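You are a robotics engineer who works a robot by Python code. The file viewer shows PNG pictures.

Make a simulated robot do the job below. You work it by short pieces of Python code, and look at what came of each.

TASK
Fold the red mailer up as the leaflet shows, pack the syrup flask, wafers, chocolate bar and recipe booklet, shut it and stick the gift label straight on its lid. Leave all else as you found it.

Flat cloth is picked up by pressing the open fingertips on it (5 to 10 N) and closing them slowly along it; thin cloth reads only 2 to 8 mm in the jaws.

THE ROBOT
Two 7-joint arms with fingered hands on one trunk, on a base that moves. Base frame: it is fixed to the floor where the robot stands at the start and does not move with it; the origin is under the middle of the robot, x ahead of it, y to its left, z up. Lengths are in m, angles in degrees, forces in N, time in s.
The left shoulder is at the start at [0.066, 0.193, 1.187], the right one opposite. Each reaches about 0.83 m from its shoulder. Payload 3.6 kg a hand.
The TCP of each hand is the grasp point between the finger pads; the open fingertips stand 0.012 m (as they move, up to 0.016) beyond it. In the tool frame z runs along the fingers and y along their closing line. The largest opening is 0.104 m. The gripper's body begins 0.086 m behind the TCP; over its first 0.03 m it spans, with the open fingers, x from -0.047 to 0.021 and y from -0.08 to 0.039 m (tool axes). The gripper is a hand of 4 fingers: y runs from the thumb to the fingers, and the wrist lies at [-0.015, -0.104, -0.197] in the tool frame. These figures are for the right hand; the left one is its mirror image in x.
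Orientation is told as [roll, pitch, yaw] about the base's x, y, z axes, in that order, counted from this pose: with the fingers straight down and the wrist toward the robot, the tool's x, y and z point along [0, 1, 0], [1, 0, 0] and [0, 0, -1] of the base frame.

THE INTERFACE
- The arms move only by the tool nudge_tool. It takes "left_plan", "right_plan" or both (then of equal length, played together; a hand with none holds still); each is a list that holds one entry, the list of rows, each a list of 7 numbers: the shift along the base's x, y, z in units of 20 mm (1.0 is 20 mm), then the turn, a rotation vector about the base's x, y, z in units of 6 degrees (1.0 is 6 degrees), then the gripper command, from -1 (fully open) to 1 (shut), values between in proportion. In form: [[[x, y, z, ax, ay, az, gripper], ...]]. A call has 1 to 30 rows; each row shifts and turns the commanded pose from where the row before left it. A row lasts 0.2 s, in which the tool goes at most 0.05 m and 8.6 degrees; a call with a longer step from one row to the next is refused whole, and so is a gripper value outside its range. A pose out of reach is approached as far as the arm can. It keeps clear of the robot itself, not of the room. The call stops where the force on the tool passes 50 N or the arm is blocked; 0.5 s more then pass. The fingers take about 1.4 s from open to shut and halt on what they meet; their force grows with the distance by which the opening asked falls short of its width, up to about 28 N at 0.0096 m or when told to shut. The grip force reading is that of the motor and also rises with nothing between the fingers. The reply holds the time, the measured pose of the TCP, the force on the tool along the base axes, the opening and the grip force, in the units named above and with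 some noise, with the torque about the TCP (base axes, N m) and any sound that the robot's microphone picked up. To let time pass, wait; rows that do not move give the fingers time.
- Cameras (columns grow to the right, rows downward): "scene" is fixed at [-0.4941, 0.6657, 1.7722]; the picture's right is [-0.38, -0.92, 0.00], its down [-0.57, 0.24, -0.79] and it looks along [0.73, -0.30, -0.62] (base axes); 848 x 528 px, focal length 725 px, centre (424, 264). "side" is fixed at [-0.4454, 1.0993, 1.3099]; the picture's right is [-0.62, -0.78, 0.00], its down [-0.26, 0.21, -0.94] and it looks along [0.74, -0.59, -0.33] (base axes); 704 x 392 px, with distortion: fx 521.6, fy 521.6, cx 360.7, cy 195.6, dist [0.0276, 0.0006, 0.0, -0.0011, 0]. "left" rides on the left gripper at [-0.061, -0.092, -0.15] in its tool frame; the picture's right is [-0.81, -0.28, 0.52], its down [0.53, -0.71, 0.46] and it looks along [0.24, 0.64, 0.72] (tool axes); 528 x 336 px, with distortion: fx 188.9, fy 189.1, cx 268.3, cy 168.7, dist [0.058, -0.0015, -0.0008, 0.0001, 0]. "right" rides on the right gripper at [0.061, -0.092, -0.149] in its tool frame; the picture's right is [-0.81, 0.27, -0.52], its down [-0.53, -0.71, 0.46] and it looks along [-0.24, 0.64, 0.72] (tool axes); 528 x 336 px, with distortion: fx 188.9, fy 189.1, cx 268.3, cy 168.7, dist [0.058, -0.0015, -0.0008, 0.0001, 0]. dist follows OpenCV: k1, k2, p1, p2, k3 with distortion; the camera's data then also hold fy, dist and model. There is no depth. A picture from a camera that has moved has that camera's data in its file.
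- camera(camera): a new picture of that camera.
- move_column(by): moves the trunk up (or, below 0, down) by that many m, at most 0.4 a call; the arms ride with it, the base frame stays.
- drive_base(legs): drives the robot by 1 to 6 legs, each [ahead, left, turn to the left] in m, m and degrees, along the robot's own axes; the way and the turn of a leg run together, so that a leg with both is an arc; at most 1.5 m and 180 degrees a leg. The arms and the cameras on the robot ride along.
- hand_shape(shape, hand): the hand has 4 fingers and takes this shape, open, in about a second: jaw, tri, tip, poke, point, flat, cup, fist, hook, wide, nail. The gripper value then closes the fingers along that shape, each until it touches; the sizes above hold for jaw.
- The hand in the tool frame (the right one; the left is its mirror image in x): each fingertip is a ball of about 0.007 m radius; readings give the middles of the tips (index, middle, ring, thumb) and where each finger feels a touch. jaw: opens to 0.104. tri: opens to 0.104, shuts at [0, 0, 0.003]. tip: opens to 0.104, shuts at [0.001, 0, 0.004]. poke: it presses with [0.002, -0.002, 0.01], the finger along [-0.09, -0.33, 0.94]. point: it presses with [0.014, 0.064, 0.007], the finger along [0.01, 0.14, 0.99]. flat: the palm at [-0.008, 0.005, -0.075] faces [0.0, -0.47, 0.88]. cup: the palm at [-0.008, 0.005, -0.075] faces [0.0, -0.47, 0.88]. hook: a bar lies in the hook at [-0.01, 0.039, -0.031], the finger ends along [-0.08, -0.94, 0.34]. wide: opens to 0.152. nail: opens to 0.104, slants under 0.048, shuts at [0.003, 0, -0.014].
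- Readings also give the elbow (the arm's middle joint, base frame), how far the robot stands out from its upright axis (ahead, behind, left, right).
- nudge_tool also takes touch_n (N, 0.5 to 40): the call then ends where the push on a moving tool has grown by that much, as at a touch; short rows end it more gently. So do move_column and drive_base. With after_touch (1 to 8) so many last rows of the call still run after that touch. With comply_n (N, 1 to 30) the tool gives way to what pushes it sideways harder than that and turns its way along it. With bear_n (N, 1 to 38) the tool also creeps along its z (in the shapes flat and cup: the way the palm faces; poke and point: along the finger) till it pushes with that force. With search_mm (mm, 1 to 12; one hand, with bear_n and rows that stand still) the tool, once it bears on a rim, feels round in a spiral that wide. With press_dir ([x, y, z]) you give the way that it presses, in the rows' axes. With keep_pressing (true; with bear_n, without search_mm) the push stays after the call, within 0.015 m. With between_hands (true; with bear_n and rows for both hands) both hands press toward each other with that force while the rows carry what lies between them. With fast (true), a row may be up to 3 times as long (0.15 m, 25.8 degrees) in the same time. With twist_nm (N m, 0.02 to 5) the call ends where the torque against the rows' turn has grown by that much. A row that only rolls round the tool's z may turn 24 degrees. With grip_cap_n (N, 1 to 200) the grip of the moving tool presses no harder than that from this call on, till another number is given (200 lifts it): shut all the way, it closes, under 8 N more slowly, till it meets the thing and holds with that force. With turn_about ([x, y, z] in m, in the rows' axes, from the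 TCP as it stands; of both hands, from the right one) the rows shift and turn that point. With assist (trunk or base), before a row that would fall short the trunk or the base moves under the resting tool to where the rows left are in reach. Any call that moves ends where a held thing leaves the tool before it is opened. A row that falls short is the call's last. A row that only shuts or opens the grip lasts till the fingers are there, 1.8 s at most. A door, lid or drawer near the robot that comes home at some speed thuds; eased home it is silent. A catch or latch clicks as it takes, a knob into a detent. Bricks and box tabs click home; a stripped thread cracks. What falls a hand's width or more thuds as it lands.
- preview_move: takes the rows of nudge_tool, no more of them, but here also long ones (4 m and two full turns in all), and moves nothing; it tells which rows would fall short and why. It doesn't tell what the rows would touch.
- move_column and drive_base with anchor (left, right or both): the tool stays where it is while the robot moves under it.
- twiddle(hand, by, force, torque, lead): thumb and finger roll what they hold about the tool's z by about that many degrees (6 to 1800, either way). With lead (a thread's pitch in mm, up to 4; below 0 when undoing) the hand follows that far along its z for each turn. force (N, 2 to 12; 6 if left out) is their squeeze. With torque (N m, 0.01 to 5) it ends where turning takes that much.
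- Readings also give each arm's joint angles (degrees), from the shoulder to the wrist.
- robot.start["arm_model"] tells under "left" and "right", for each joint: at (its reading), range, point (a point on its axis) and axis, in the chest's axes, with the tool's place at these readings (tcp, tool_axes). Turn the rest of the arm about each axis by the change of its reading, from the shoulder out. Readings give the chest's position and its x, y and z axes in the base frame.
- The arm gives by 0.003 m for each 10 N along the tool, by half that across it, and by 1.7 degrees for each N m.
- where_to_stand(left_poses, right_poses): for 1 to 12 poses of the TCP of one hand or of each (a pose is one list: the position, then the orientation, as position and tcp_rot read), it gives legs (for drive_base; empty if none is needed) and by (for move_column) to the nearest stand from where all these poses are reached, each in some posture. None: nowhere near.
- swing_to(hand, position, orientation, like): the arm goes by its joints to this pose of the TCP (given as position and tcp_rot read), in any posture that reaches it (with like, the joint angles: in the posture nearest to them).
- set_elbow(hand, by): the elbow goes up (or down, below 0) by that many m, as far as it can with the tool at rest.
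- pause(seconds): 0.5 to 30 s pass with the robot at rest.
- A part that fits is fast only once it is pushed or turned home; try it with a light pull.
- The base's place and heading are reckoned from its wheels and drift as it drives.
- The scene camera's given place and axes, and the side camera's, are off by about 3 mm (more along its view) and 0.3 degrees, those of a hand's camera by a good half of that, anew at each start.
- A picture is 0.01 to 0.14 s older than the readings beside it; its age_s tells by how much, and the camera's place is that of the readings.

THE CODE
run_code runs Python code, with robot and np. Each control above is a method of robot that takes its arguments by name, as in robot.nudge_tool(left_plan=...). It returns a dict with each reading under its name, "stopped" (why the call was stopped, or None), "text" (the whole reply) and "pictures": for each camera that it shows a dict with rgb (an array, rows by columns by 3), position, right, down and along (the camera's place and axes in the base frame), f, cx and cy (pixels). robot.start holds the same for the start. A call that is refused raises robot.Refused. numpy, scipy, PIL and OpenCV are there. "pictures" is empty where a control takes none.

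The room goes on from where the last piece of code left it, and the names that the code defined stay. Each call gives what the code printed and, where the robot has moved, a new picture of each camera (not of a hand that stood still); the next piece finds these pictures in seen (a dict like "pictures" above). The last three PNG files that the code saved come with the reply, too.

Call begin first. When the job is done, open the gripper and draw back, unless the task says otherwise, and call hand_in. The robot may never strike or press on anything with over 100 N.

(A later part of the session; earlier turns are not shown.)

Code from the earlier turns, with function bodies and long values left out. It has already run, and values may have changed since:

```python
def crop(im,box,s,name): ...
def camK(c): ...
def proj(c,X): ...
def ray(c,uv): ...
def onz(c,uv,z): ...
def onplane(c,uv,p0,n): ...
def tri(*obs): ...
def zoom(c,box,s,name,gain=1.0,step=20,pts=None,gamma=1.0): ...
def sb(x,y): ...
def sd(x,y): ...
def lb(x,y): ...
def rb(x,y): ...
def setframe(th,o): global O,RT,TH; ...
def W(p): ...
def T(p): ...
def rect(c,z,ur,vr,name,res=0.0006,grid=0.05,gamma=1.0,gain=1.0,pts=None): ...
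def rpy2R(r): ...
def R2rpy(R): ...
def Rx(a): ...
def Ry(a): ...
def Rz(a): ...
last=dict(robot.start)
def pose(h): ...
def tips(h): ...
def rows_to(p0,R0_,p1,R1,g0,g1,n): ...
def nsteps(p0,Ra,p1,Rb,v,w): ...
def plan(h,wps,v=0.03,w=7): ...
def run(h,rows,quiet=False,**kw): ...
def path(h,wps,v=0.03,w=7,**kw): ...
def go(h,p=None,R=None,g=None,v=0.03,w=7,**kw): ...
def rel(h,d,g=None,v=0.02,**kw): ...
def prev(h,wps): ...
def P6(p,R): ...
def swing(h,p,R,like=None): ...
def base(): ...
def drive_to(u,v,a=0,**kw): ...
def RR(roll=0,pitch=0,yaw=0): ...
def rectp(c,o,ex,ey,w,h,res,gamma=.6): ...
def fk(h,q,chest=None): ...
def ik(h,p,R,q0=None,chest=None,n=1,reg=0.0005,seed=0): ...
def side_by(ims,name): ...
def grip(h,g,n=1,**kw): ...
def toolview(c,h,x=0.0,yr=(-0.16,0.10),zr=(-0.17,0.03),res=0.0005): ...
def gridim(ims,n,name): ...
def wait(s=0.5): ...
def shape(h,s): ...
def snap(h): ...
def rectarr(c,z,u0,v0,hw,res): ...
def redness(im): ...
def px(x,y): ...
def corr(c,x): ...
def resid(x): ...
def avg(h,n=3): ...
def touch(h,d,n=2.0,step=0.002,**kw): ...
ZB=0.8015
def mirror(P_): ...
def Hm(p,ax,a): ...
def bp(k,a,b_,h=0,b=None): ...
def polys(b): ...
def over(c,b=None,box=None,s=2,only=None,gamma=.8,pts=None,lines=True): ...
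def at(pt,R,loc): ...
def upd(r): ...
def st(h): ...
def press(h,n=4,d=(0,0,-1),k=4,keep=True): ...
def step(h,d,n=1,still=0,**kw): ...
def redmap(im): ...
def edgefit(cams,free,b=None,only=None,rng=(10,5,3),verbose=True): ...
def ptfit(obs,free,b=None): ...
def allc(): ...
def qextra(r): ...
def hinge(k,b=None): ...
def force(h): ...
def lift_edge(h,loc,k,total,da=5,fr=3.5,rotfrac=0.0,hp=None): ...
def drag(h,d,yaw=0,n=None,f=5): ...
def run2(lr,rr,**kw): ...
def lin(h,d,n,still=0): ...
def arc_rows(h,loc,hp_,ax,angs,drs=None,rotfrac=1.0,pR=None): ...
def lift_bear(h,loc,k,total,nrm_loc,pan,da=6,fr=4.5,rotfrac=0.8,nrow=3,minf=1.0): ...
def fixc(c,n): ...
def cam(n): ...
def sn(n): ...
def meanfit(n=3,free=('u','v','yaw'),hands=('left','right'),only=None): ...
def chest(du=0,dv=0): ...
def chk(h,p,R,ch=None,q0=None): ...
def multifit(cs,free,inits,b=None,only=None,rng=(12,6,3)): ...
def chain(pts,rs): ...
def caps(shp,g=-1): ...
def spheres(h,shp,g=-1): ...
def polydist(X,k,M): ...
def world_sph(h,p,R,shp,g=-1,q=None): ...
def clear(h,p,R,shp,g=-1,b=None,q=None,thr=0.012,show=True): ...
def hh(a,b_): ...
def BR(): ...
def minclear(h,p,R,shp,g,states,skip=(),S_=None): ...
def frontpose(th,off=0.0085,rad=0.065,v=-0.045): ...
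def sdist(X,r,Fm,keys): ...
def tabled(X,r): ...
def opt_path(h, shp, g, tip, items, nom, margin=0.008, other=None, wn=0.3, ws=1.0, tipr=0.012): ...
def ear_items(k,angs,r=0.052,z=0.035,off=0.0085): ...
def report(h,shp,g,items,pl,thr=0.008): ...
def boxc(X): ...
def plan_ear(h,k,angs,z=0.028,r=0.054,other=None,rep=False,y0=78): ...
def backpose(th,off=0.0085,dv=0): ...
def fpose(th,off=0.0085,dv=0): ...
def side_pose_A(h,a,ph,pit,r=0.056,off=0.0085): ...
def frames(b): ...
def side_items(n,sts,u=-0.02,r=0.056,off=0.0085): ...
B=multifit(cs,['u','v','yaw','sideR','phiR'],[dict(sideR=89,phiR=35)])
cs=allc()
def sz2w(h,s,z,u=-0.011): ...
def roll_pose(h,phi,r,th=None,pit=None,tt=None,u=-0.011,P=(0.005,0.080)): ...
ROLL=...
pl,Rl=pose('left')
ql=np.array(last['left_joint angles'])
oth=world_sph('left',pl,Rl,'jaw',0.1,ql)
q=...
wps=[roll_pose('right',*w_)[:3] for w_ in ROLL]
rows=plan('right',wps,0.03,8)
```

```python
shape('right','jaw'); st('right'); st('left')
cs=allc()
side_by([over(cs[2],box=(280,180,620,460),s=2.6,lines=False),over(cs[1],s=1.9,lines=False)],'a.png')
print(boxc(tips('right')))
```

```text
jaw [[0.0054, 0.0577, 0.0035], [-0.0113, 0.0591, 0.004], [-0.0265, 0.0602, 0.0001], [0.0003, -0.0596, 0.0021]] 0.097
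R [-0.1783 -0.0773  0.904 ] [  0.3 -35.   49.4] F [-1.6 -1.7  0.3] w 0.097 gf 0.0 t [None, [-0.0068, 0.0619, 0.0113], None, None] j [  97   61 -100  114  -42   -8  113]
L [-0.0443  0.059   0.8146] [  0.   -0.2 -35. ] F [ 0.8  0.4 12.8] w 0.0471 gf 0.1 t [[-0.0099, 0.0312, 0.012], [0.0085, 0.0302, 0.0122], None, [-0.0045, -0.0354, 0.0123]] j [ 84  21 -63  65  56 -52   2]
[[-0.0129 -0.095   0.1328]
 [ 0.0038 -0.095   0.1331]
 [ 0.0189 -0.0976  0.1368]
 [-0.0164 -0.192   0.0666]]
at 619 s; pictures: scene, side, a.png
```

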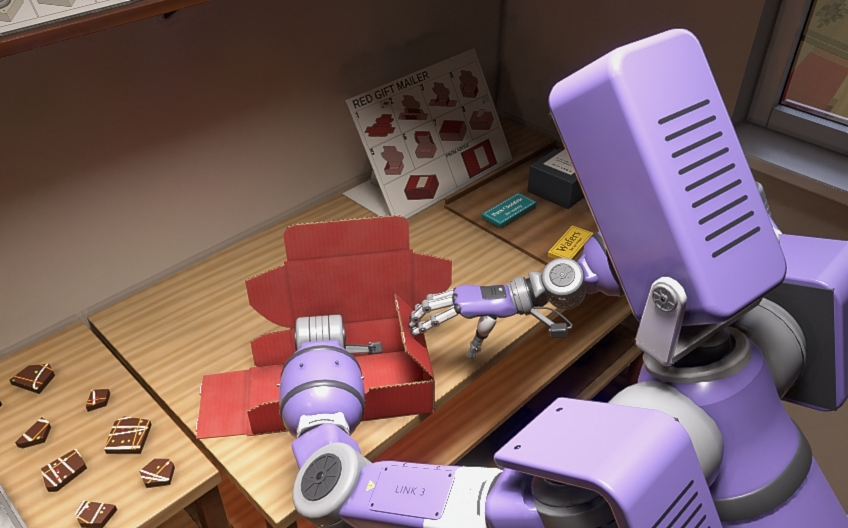

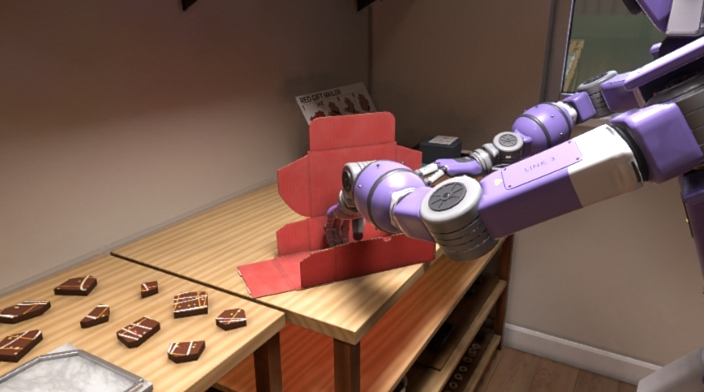

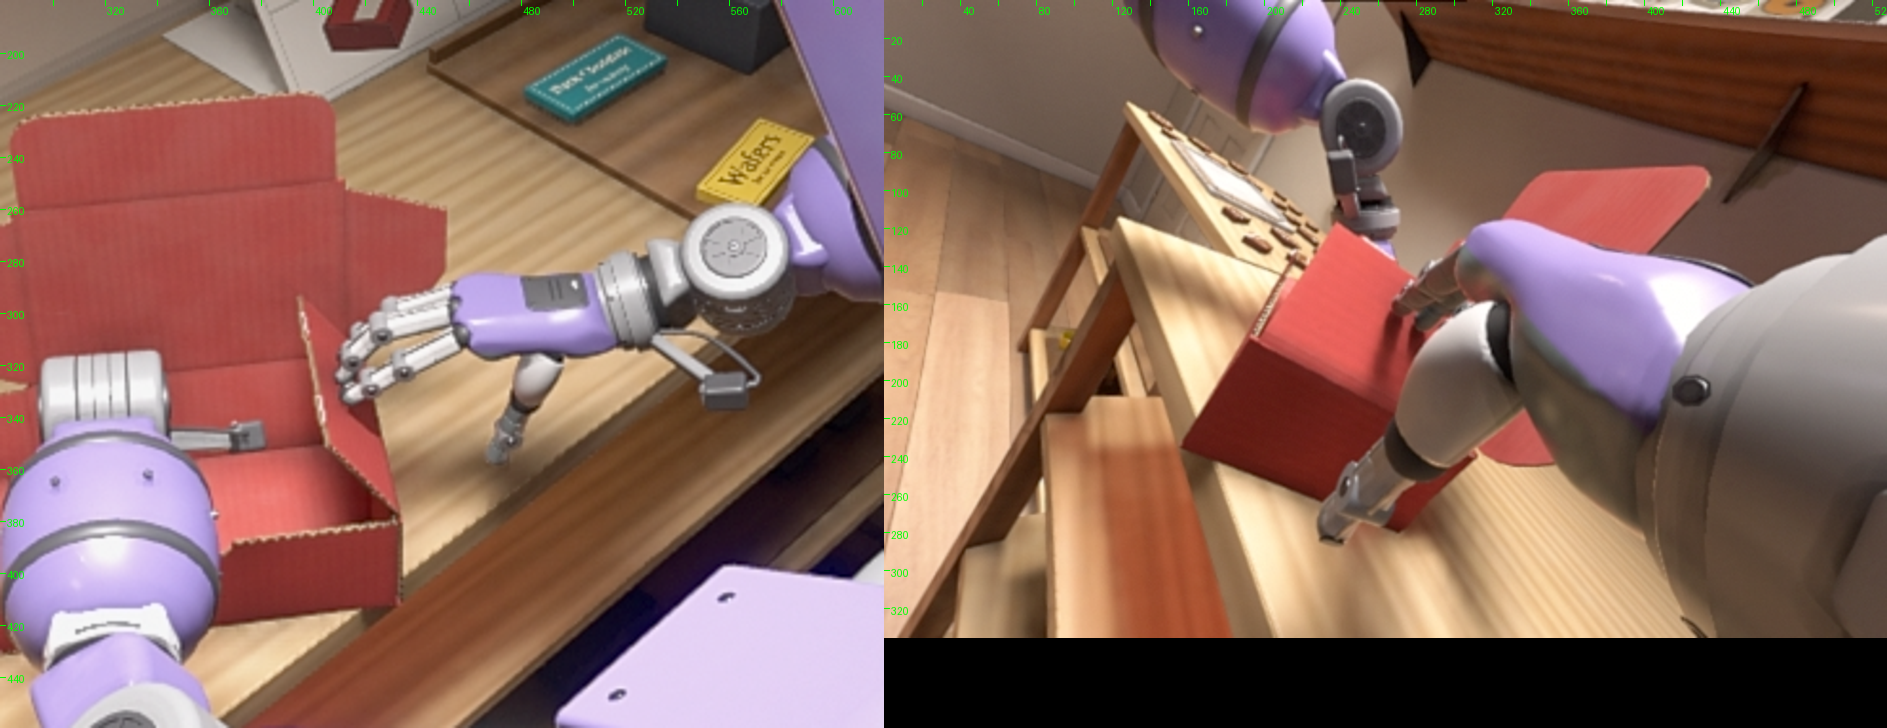

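```python
ROLL[0]=(35,.056,None,-35,.112); ROLL[1]=(50,.056,None,-35,.098)
def do_roll(h,idx,v=0.008,w=3.5,R_=None):
    for i in idx:
        w_=(R_ or ROLL)[i]; p,R,g,pit=roll_pose(h,*w_); print(w_[0],'g %.2f'%g,end=' '); r=go(h,p,R,g,v=v,w=w)
        t=boxc(tips(h)); print('    tips s,z',np.c_[0.118-np.abs(t[:,1]),t[:,2]].round(4).tolist())
        if r['stopped']: break
    st('left' if h=='right' else 'right')
do_roll('right',[0,1,2,3,4])
cs=allc()
side_by([over(cs[2],box=(280,180,620,460),s=2.6,lines=False),over(cs[1],s=1.9,lines=False)],'a.png')
over(cs[0],s=2,lines=False).save('b.png')
```

```text
35 g -0.88 R [-0.1718 -0.0707  0.9024] [ -0.6 -34.9  54.4] F [-0.9 -1.6  0.8] w 0.0957 gf 0.1 t [None, [-0.0076, 0.0564, 0.012], None, None] j [ 92  60 -93 110 -45   0 114]
    tips s,z [[0.0316, 0.1296], [0.0303, 0.1294], [0.0293, 0.1342], [-0.0625, 0.0671]]
50 g -0.62 R [-0.1631 -0.0559  0.8995] [  0.3 -34.9  54.4] F [-1.1 -1.5  0.3] w 0.081 gf 0.1 t [None, [-0.01, 0.047, 0.0121], None, None] j [ 92  56 -93 107 -44   0 114]
    tips s,z [[0.0394, 0.1192], [0.0397, 0.1206], [0.0406, 0.1268], [-0.0306, 0.0714]]
65 g -0.30 R [-0.1519 -0.0433  0.8917] [ -0.3 -36.8  54.9] F [-1.1 -1.8  1.1] w 0.0687 gf 0.0 t [None, [-0.0086, 0.0387, 0.0125], None, None] j [ 86  53 -86 104 -46   1 111]
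    tips s,z [[0.0527, 0.112], [0.0514, 0.111], [0.0491, 0.1153], [-0.0173, 0.0603]]
78 g -0.20 R [-0.1501 -0.0385  0.8841] [  0.3 -29.9  54.4] F [-1.1 -0.1  1.6] w 0.0625 gf 0.0 t [None, [-0.0123, 0.0381, 0.0126], None, None] j [ 106   49 -109  103  -38   -4  116]
    tips s,z [[0.0566, 0.0982], [0.0568, 0.0981], [0.0558, 0.1019], [-0.0107, 0.0608]]
90 g -0.15 R [-0.1486 -0.0355  0.8813] [  0.  -21.7  54.5] F [-0.7  0.9  2.1] w 0.0603 gf 0.1 t [None, [-0.0099, 0.036, 0.0125], None, None] j [ 122   42 -127  102  -28   -6  118]
    tips s,z [[0.0603, 0.09], [0.0604, 0.0895], [0.0604, 0.0937], [-0.0102, 0.0633]]
L [-0.0434  0.0595  0.8156] [ -0.   -0.3 -35.3] F [ 1.1  0.1 12.7] w 0.0465 gf 0.1 t [[-0.0099, 0.0313, 0.0117], [0.0081, 0.0284, 0.0129], None, [-0.0037, -0.036, 0.012]] j [ 84  21 -63  65  56 -52   2]
at 626 s; pictures: scene, right, side, a.png, b.png
```

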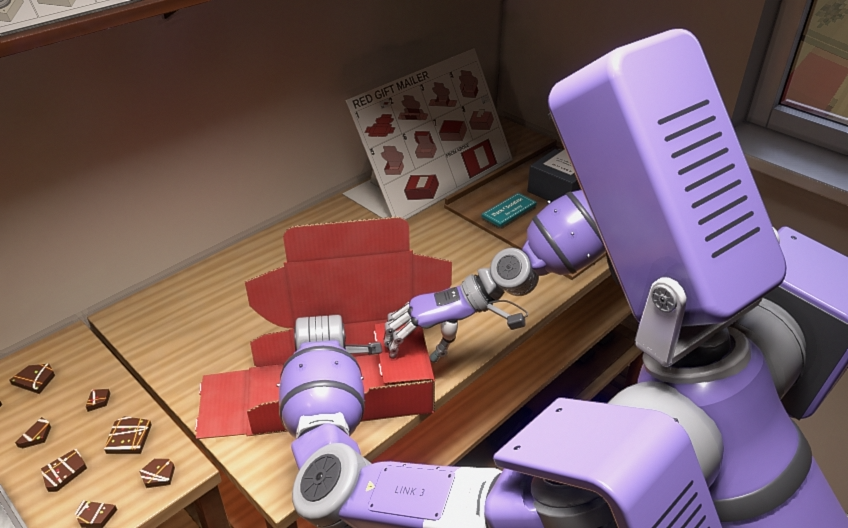

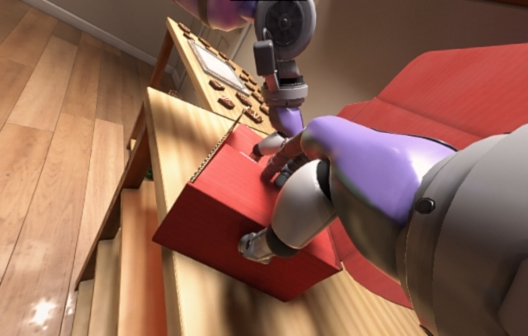

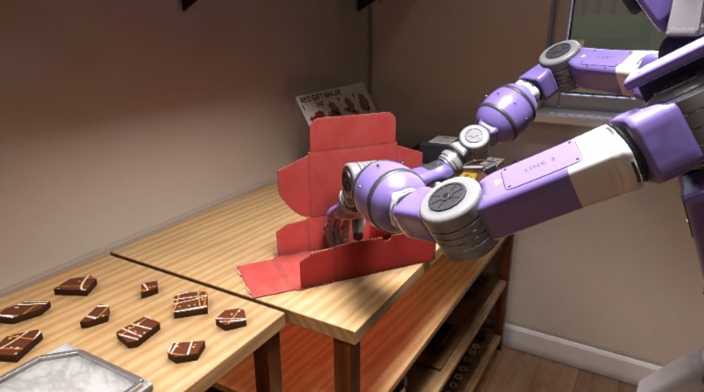

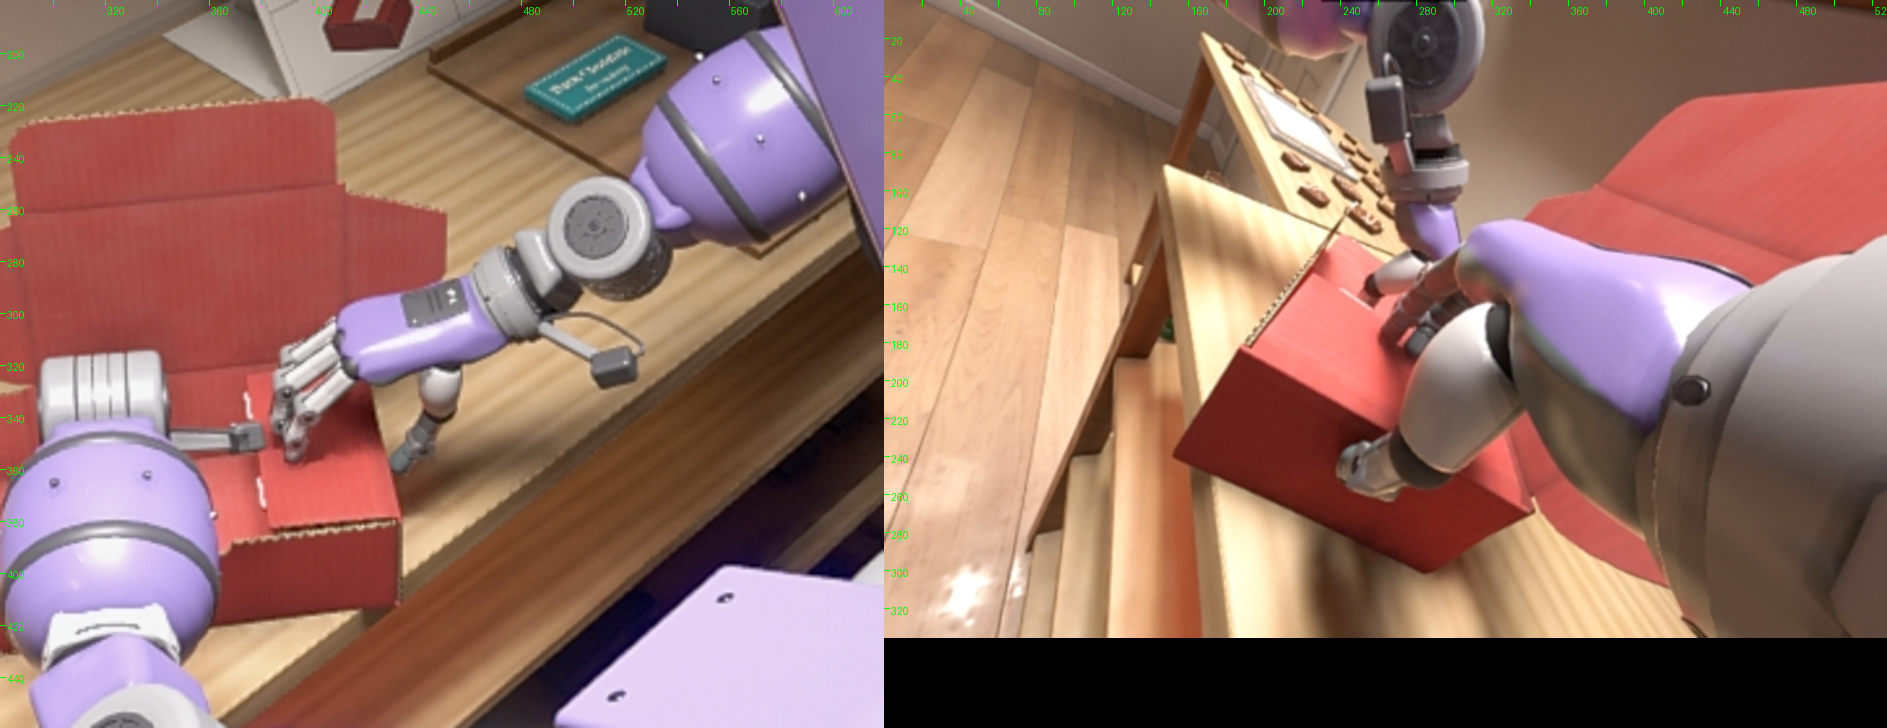

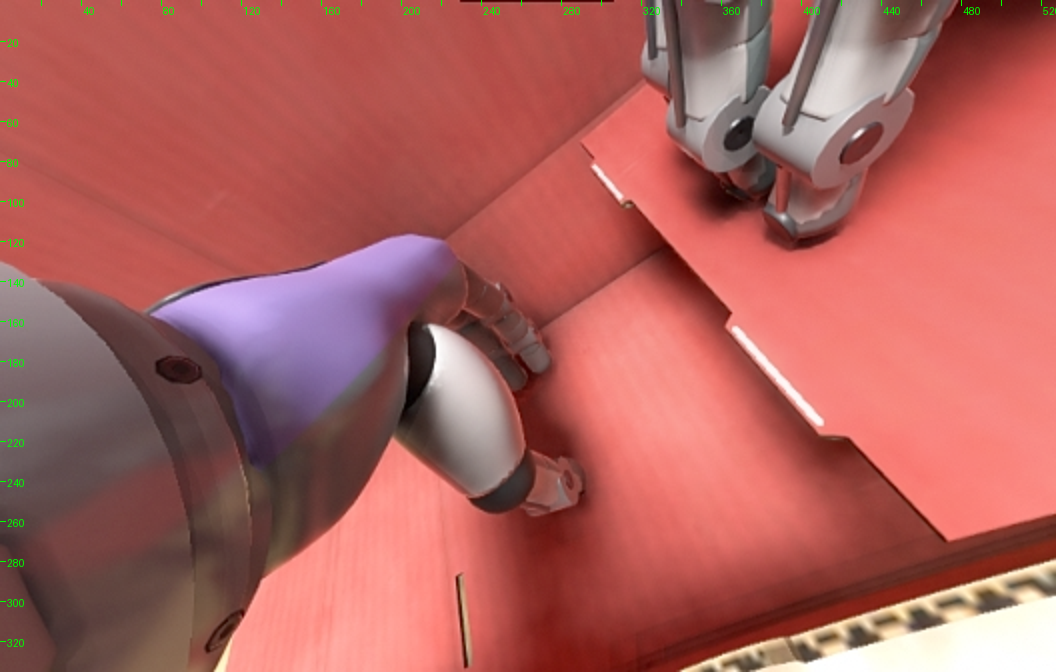

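```python
wps=[roll_pose('right',*w_)[:3] for w_ in ROLL[5:]]
print(robot.preview_move(right_plan=[plan('right',wps,0.008,3.5)])['text'])
do_roll('right',[5,6,7,8])
cs=allc()
side_by([over(cs[2],box=(280,180,620,460),s=2.6,lines=False),over(cs[1],s=1.9,lines=False)],'a.png')
over(cs[0],s=2,lines=False).save('b.png')
```

```text
every row is in reach
right fingertips at the last pose, as now bent (base frame): [[0.325, 0.355, 0.83], [0.342, 0.351, 0.83], [0.358, 0.349, 0.834], [0.314, 0.285, 0.857]]
103 g -0.08 R [-0.1479 -0.0376  0.8738] [ -0.1 -15.   54.5] F [-1.4 -0.4  3.8] w 0.0529 gf 1.4 t [None, [-0.0097, 0.0333, 0.0114], None, [0.0, -0.0269, 0.005]] j [ 130   34 -137  101  -22   -5  120]
    tips s,z [[0.0576, 0.0773], [0.0585, 0.0777], [0.0522, 0.081], [-0.0079, 0.0608]]
115 g 0.02 R [-0.1471 -0.0369  0.8654] [ 0.  -9.4 54.3] F [-1.8 -2.   3. ] w 0.0492 gf 1.7 t [[0.0063, 0.028, 0.0091], [-0.0128, 0.0321, 0.0117], None, [0.0005, -0.025, 0.0033]] j [ 134   28 -143   99  -17   -4  123]
    tips s,z [[0.0573, 0.0647], [0.0572, 0.0656], [0.0538, 0.0688], [-0.0056, 0.0562]]
128 g 0.15   >> stopped in row 2 (right hand): the held thing left the tool; the commanded pose is now the measured one
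R [-0.1482 -0.0379  0.8609] [-0.1 -6.4 54.5] F [-0.2  1.1  2.2] w 0.0475 gf 0.0 t [[0.0061, 0.0267, 0.0089], [-0.0106, 0.03, 0.0122], None, None] j [ 136   27 -143   99   46   -3   61]
    tips s,z [[0.0544, 0.0585], [0.0557, 0.0593], [0.054, 0.0625], [-0.0078, 0.0526]]
L [-0.0453  0.0597  0.815 ] [ -0.1  -0.4 -35.2] F [-0.2 -0.2 10.9] w 0.0478 gf 0.1 t [[-0.0109, 0.0315, 0.0117], [0.0074, 0.0306, 0.0124], None, [-0.0035, -0.0349, 0.0117]] j [ 85  22 -62  67  55 -53   3]
at 630 s; pictures: scene, right, side, a.png, b.png
```

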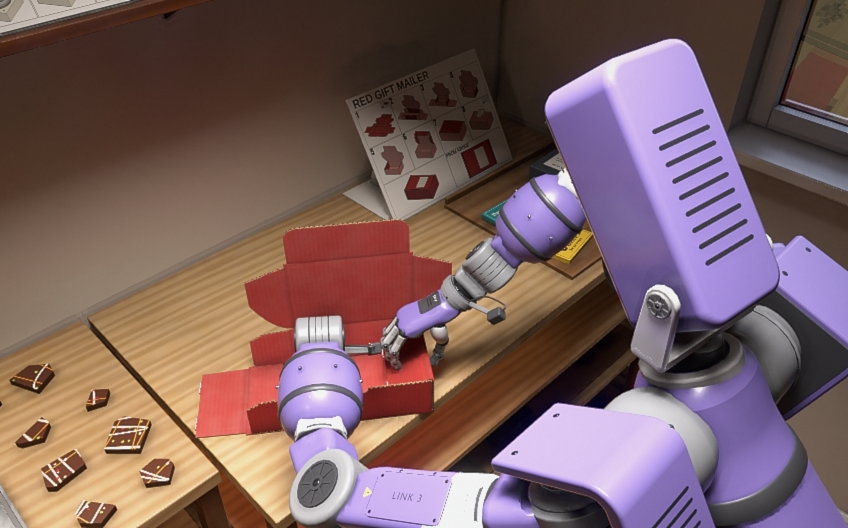

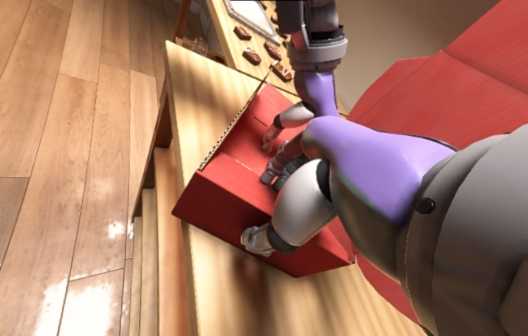

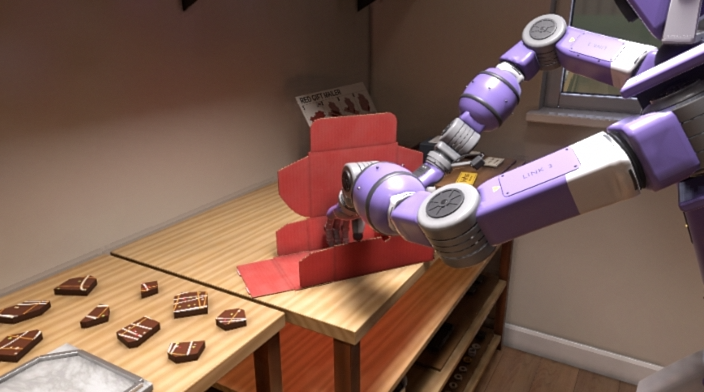

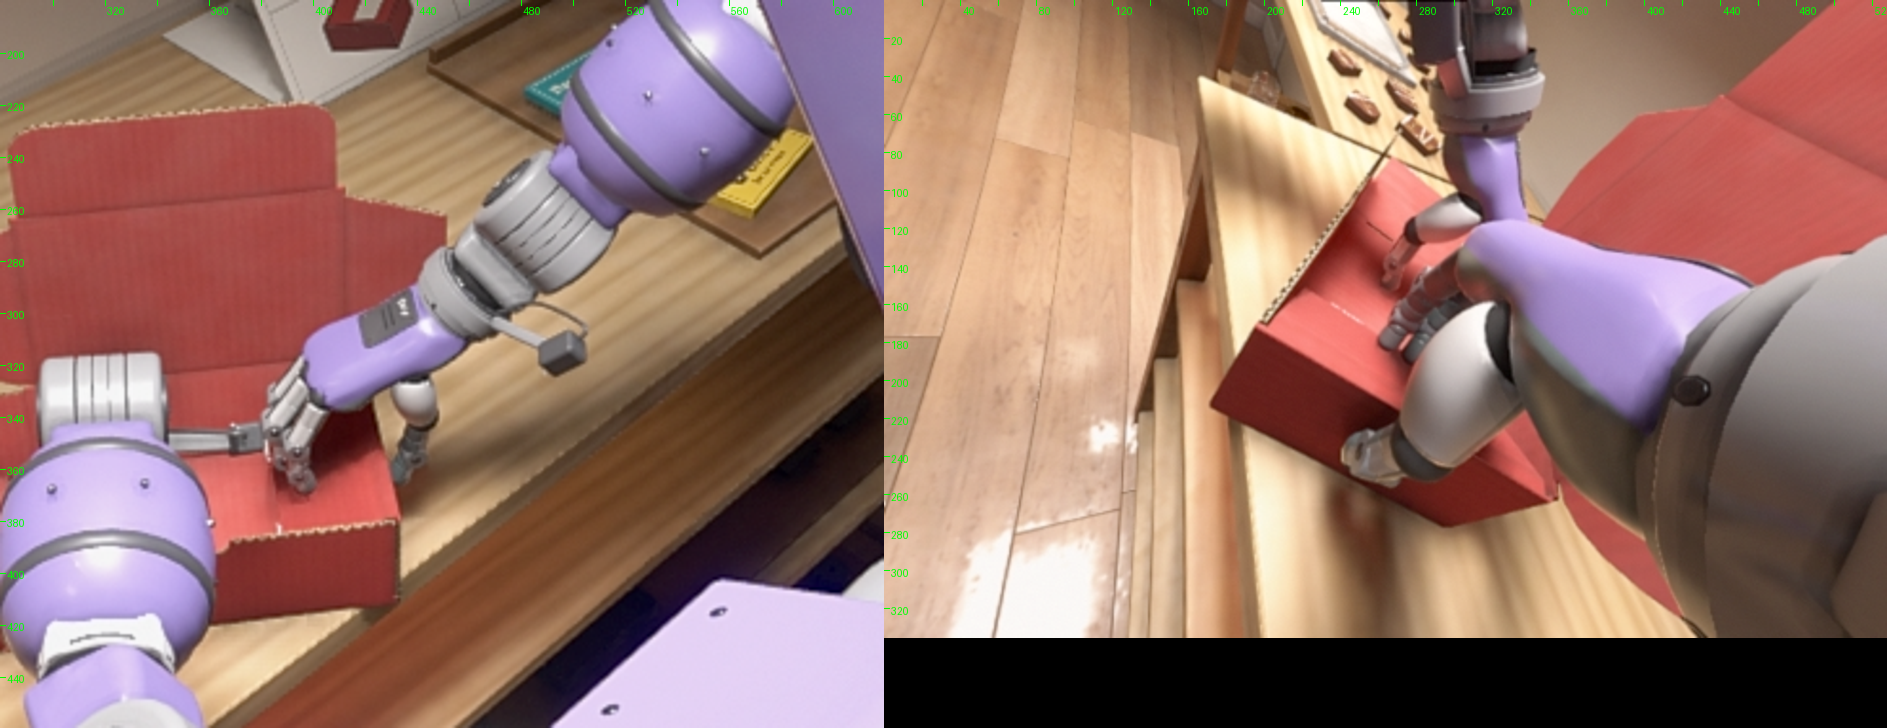

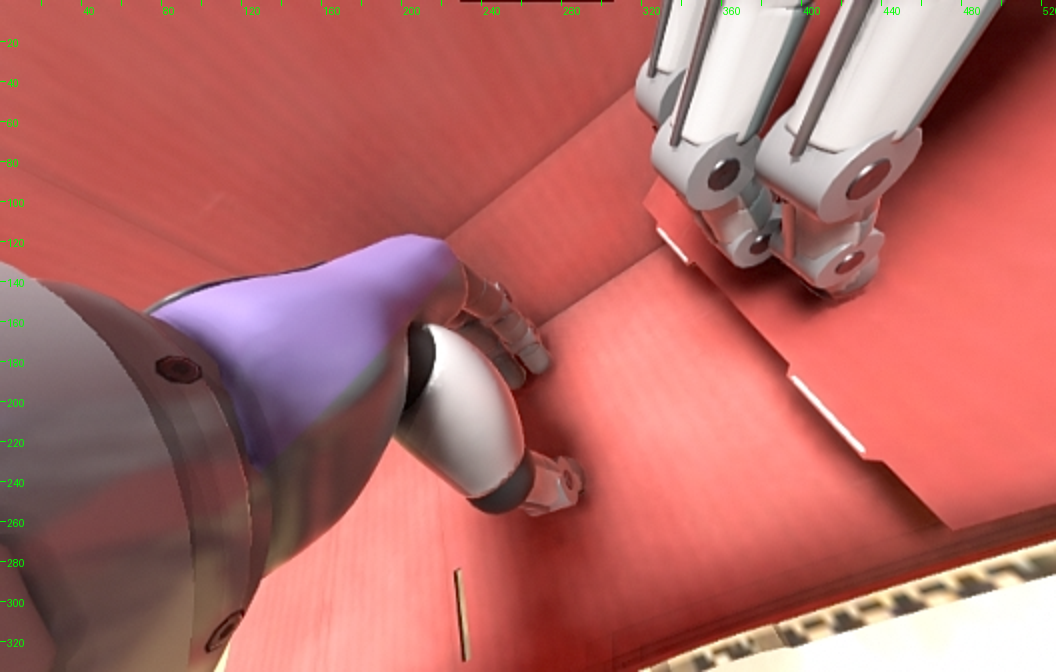

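```python
def do_roll(h,idx,v=0.008,w=3.5,R_=None):
    for i in idx:
        w_=(R_ or ROLL)[i]; p,R,g,pit=roll_pose(h,*w_); print(w_[0],'g %.2f'%g,end=' ')
        for k in range(3):
            r=go(h,p,R,g,v=v,w=w)
            if not(r['stopped'] and 'left the tool' in r['text']): break
        t=boxc(tips(h)); print('    tips s,z',np.c_[0.118-np.abs(t[:,1]),t[:,2]].round(4).tolist())
        if r['stopped']: break
    st('left' if h=='right' else 'right')
do_roll('right',[7,8,9,10])
cs=allc()
side_by([over(cs[2],box=(280,180,620,460),s=2.6,lines=False),over(cs[1],s=1.9,lines=False)],'a.png')
over(cs[0],s=2,lines=False).save('b.png')
```

```text
128 g 0.15 R [-0.1518 -0.0384  0.86  ] [-0.1 -2.7 54.4] F [1.  0.4 0.5] w 0.0408 gf 1.6 t [[0.0056, 0.0231, 0.008], [-0.0128, 0.027, 0.0122], None, [-0.0004, -0.0209, 0.0022]] j [ 117   38 -112   98   77  -29   13]
    tips s,z [[0.0481, 0.056], [0.0493, 0.056], [0.044, 0.0595], [-0.0075, 0.0543]]
140 g 0.29 R [-0.1517 -0.0422  0.8532] [ 0.3  3.6 54.6] F [0.4 0.5 2.6] w 0.0357 gf 4.1 t [[0.0067, 0.0211, 0.0079], [-0.0145, 0.0235, 0.0114], [-0.0286, 0.0176, 0.0055], [-0.0002, -0.0174, 0.0024]] j [ 118   35 -112   95   84  -35    9]
    tips s,z [[0.0422, 0.0465], [0.0433, 0.0461], [0.0397, 0.0503], [-0.0062, 0.0501]]
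150 g 0.42 R [-0.1528 -0.0434  0.8549] [-0.2  8.5 54.3] F [0.6 0.1 0.6] w 0.0285 gf 1.6 t [[0.0061, 0.0171, 0.0071], [-0.0138, 0.0194, 0.0107], None, [0.0001, -0.0138, 0.0024]] j [ 120   32 -112   93   86  -40    9]
    tips s,z [[0.0358, 0.046], [0.0373, 0.0469], [0.0378, 0.0503], [-0.0048, 0.0536]]
160 g 0.55 R [-0.1561 -0.0475  0.8515] [ 0.  13.  54.2] F [-0.6 -0.6  3.7] w 0.0231 gf 9.2 t [[0.0065, 0.0122, 0.0061], [-0.014, 0.0153, 0.0091], None, [-0.0005, -0.0094, 0.0001]] j [ 120   30 -113   90   89  -44    7]
    tips s,z [[0.0261, 0.0431], [0.027, 0.0431], [0.0276, 0.0475], [-0.005, 0.0505]]
L [-0.0451  0.0595  0.8144] [  0.   -0.1 -35.2] F [-1.3 -0.1 12.3] w 0.0479 gf 0.0 t [[-0.0109, 0.0309, 0.0117], [0.0085, 0.0302, 0.0122], None, [-0.0053, -0.0361, 0.0119]] j [ 85  22 -62  68  55 -54   3]
at 636 s; pictures: scene, right, side, a.png, b.png
```

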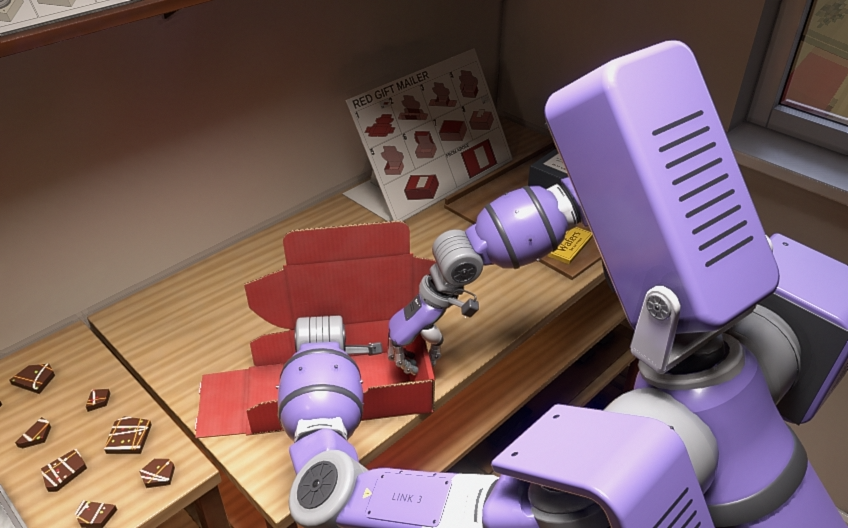

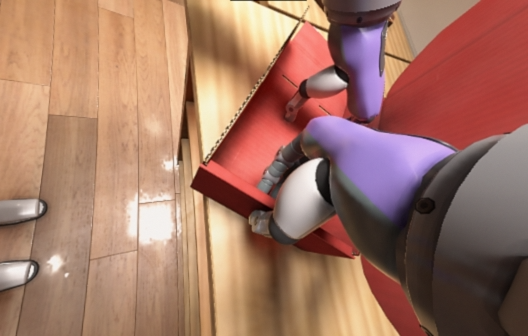

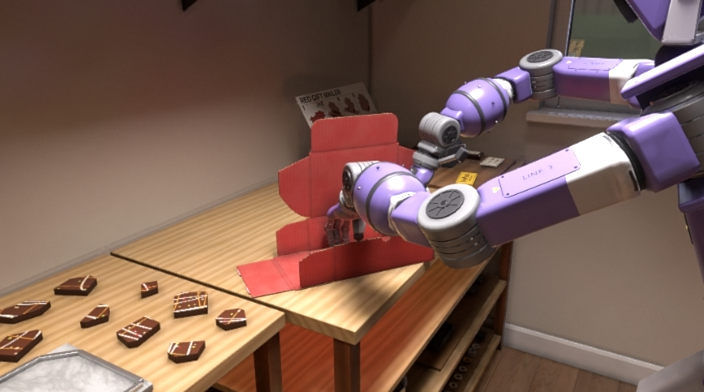

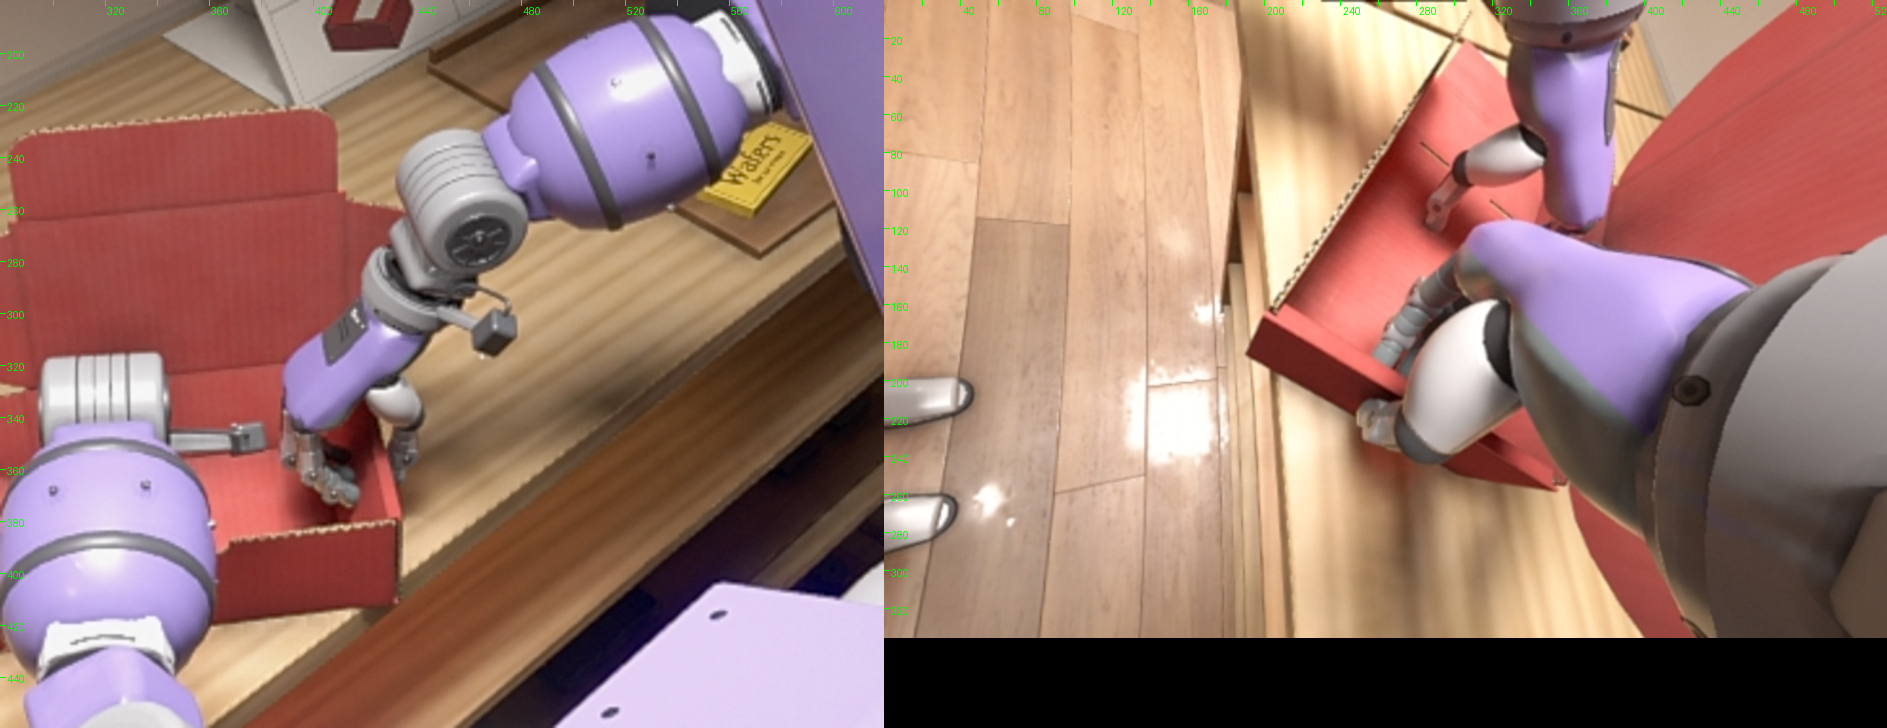

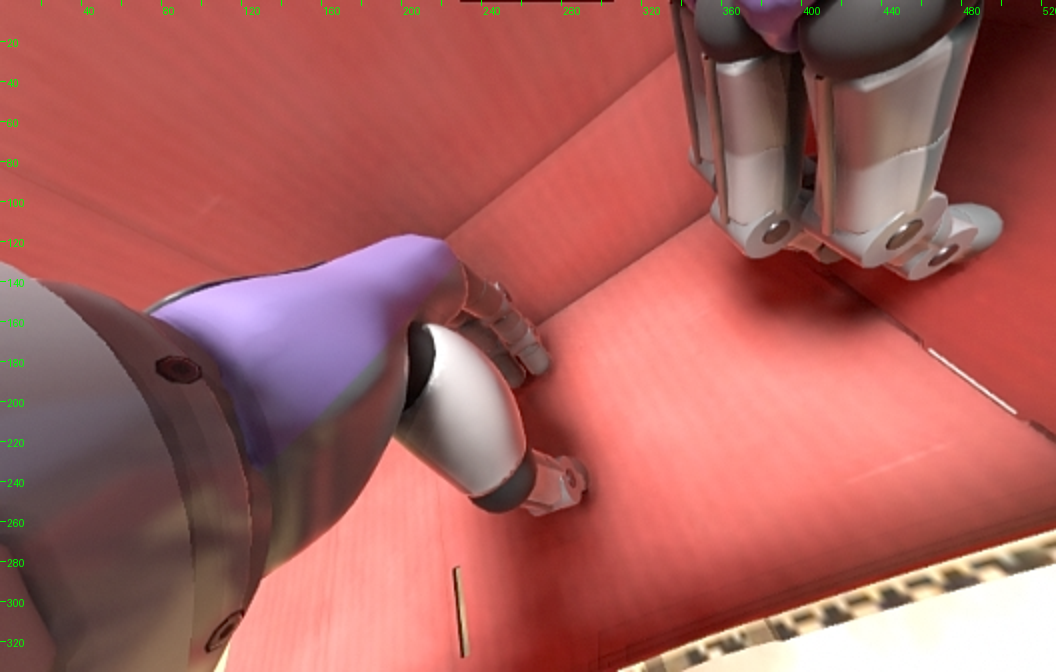

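```python
do_roll('right',[11,12],v=0.004,w=2)
print(last['text'][-900:])
cs=allc()
side_by([over(cs[2],box=(280,180,620,460),s=2.6,lines=False),over(cs[1],s=1.9,lines=False)],'a.png')
over(cs[0],s=2,lines=False).save('b.png')
```

```text
170 g 0.68 R [-0.1559 -0.0471  0.8513] [-0.2 16.2 54.7] F [3.3 3.3 6.2] w 0.0232 gf 20.4 t [[0.0073, 0.014, 0.0061], [-0.0137, 0.0155, 0.0106], [-0.0281, 0.0125, 0.0042], [0.0007, -0.0102, -0.0001]] j [ 120   28 -113   88   91  -48    6]
    tips s,z [[0.026, 0.042], [0.0288, 0.0408], [0.0259, 0.0453], [-0.0046, 0.0512]]
180 g 0.82 R [-0.1576 -0.0504  0.8519] [ 0.1 18.3 54.6] F [ 5.9  9.  13.3] w 0.0205 gf 28.2 t [[0.0083, 0.0145, 0.0075], [-0.0122, 0.0169, 0.0113], [-0.0302, 0.0136, 0.0057], [0.001, -0.0098, 0.0012]] j [ 121   27 -114   86   93  -49    5]
    tips s,z [[0.0221, 0.0421], [0.0241, 0.0417], [0.0231, 0.0468], [-0.0075, 0.0537]]
L [-0.0463  0.0589  0.8148] [ -0.2   0.2 -35.2] F [-1.4 -2.2 12.8] w 0.0461 gf 0.1 t [None, [0.0099, 0.0285, 0.0113], None, [-0.0029, -0.0356, 0.0124]] j [ 86  22 -62  68  55 -54   4]
645, 1.0248]
right_position: [0.323, 0.3237, 0.8519]
right_tcp_rot: [0.1, 18.3, 76.5]
right_wrist_force: [2.1, 10.5, 13.3]
right_torque: [1.0, -0.32, 0.17]
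right_grip_width: 0.0205
right_gripper_force: 28.2
right_shape: jaw
right_fingertips: [[0.0062, 0.0166, 0.0033], [-0.0103, 0.0186, 0.003], [-0.027, 0.016, -0.0015], [0.0012, -0.0152, 0.0016]]
right_touch: [[0.0083, 0.0145, 0.0075], [-0.0122, 0.0169, 0.0113], [-0.0302, 0.0136, 0.0057], [0.001, -0.0098, 0.0012]]
right_joint angles: [121.4, 26.6, -113.9, 86.5, 93.4, -49.3, 4.7]
right_elbow: [0.2598, 0.0241, 1.179]
right joints allow a turn about the tool's z of: [90.0, -70.0]
trunk travel left (down, up): [-0.407, 0.129]
robot x, y, heading: [-0.1916, 0.1717, 22.0]
stands out: [0.717, 0.26, 0.363, 0.384]
chest position: [-0.1453, 0.1943, 1.1801]
chest axes: [[0.8196, 0.3331, -0.4662], [-0.3768, 0.9263, -0.0006], [0.4316, 0.1761, 0.8847]]
at 638 s; pictures: scene, right, side, a.png, b.png
```

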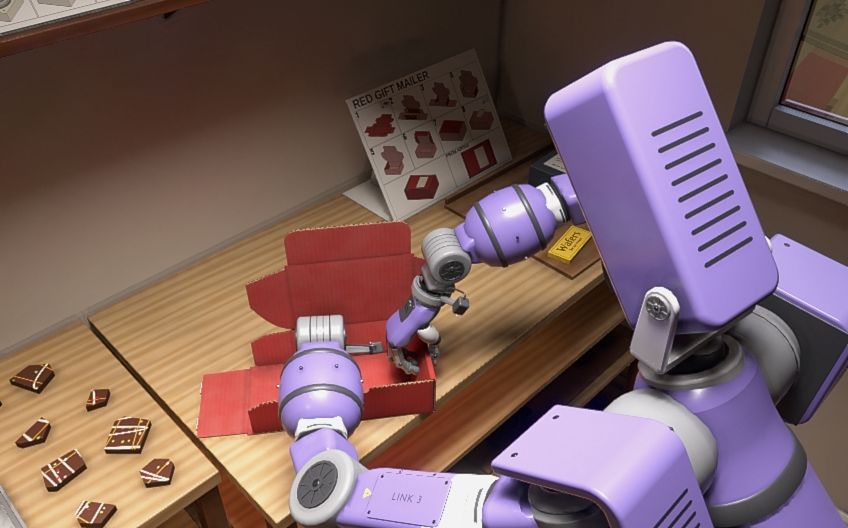

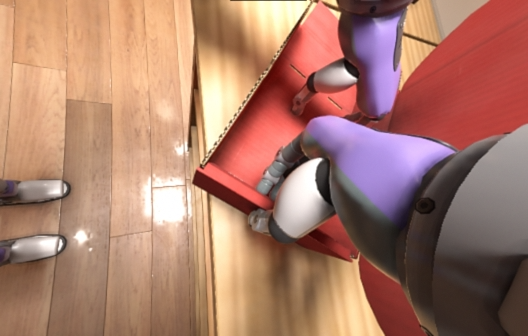

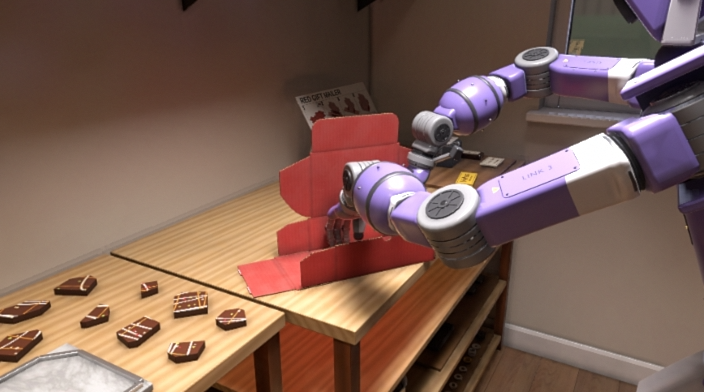

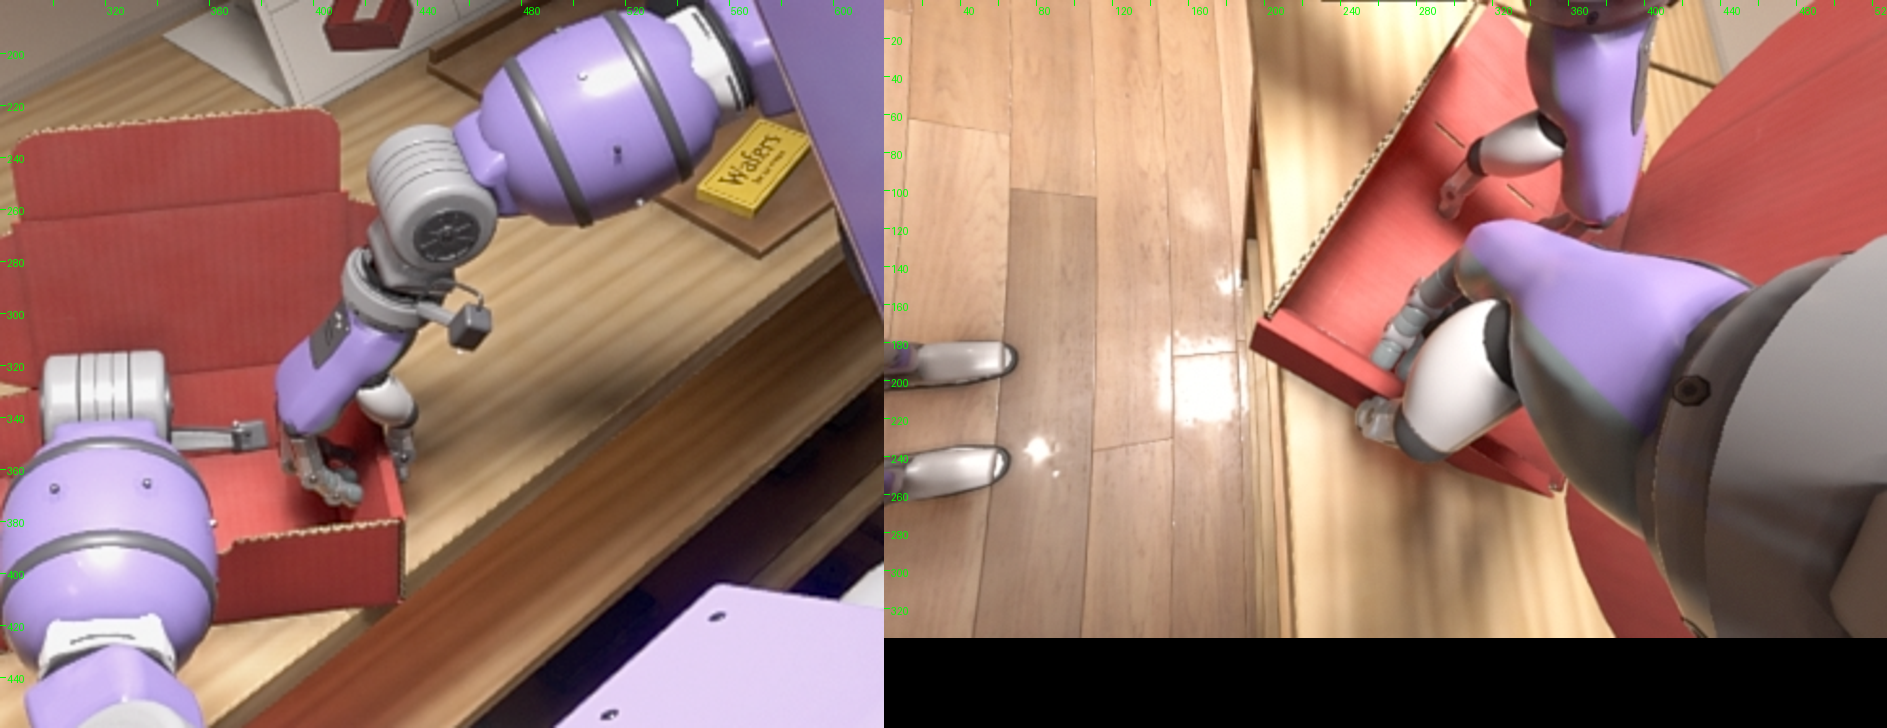

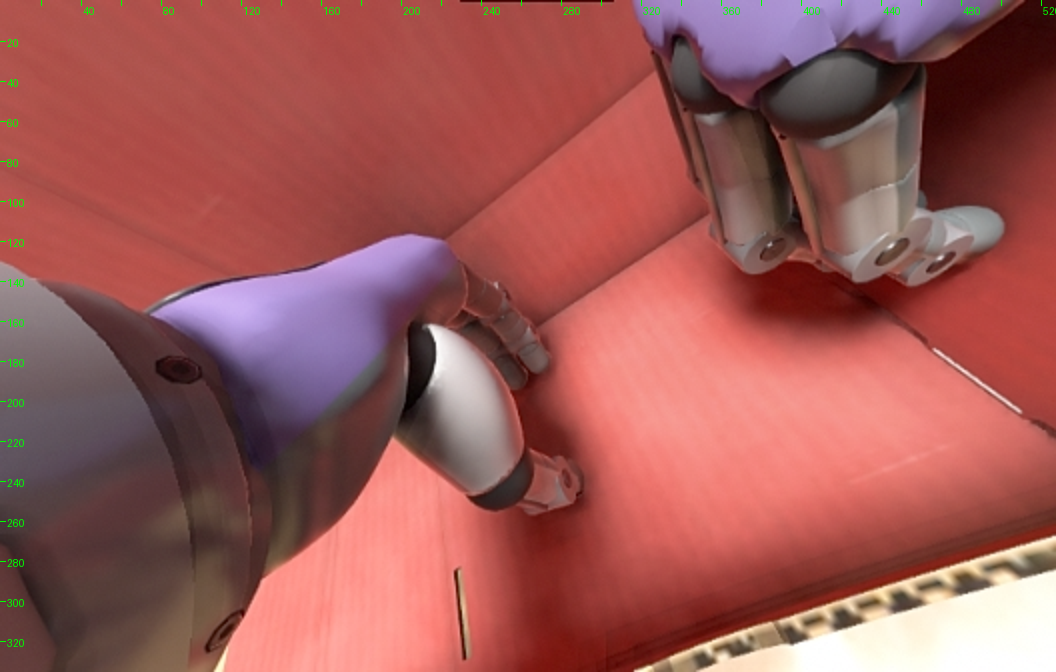

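```python
c0=cs
step('right',BR()@np.array([0,0.0015,0.003]),3,2)
cs=allc()
side_by([over(cs[1],box=(170,130,290,230),s=7,lines=False),over(cs[0],box=(400,110,528,240),s=6,lines=False)],'a.png')
side_by([over(cs[2],box=(380,310,460,420),s=7,lines=False),over(cs[3],box=(380,190,450,280),s=8,lines=False)],'b.png')
t=boxc(tips('right')); print(np.c_[0.118-np.abs(t[:,1]),t[:,2]].round(4).tolist())
```

```text
R [-0.1577 -0.0507  0.852 ] [ 0.1 18.5 54.6] F [5.5 8.2 7.7] w 0.0205 gf 27.3 t [[0.008, 0.0155, 0.0091], [-0.0118, 0.0174, 0.011], [-0.03, 0.014, 0.0061], [0.0011, -0.0103, 0.0005]] j [ 121   26 -114   86   93  -50    5]
[[0.0218, 0.0421], [0.0238, 0.0417], [0.0228, 0.0468], [-0.0069, 0.0535]]
at 639 s; pictures: scene, side, a.png, b.png
```

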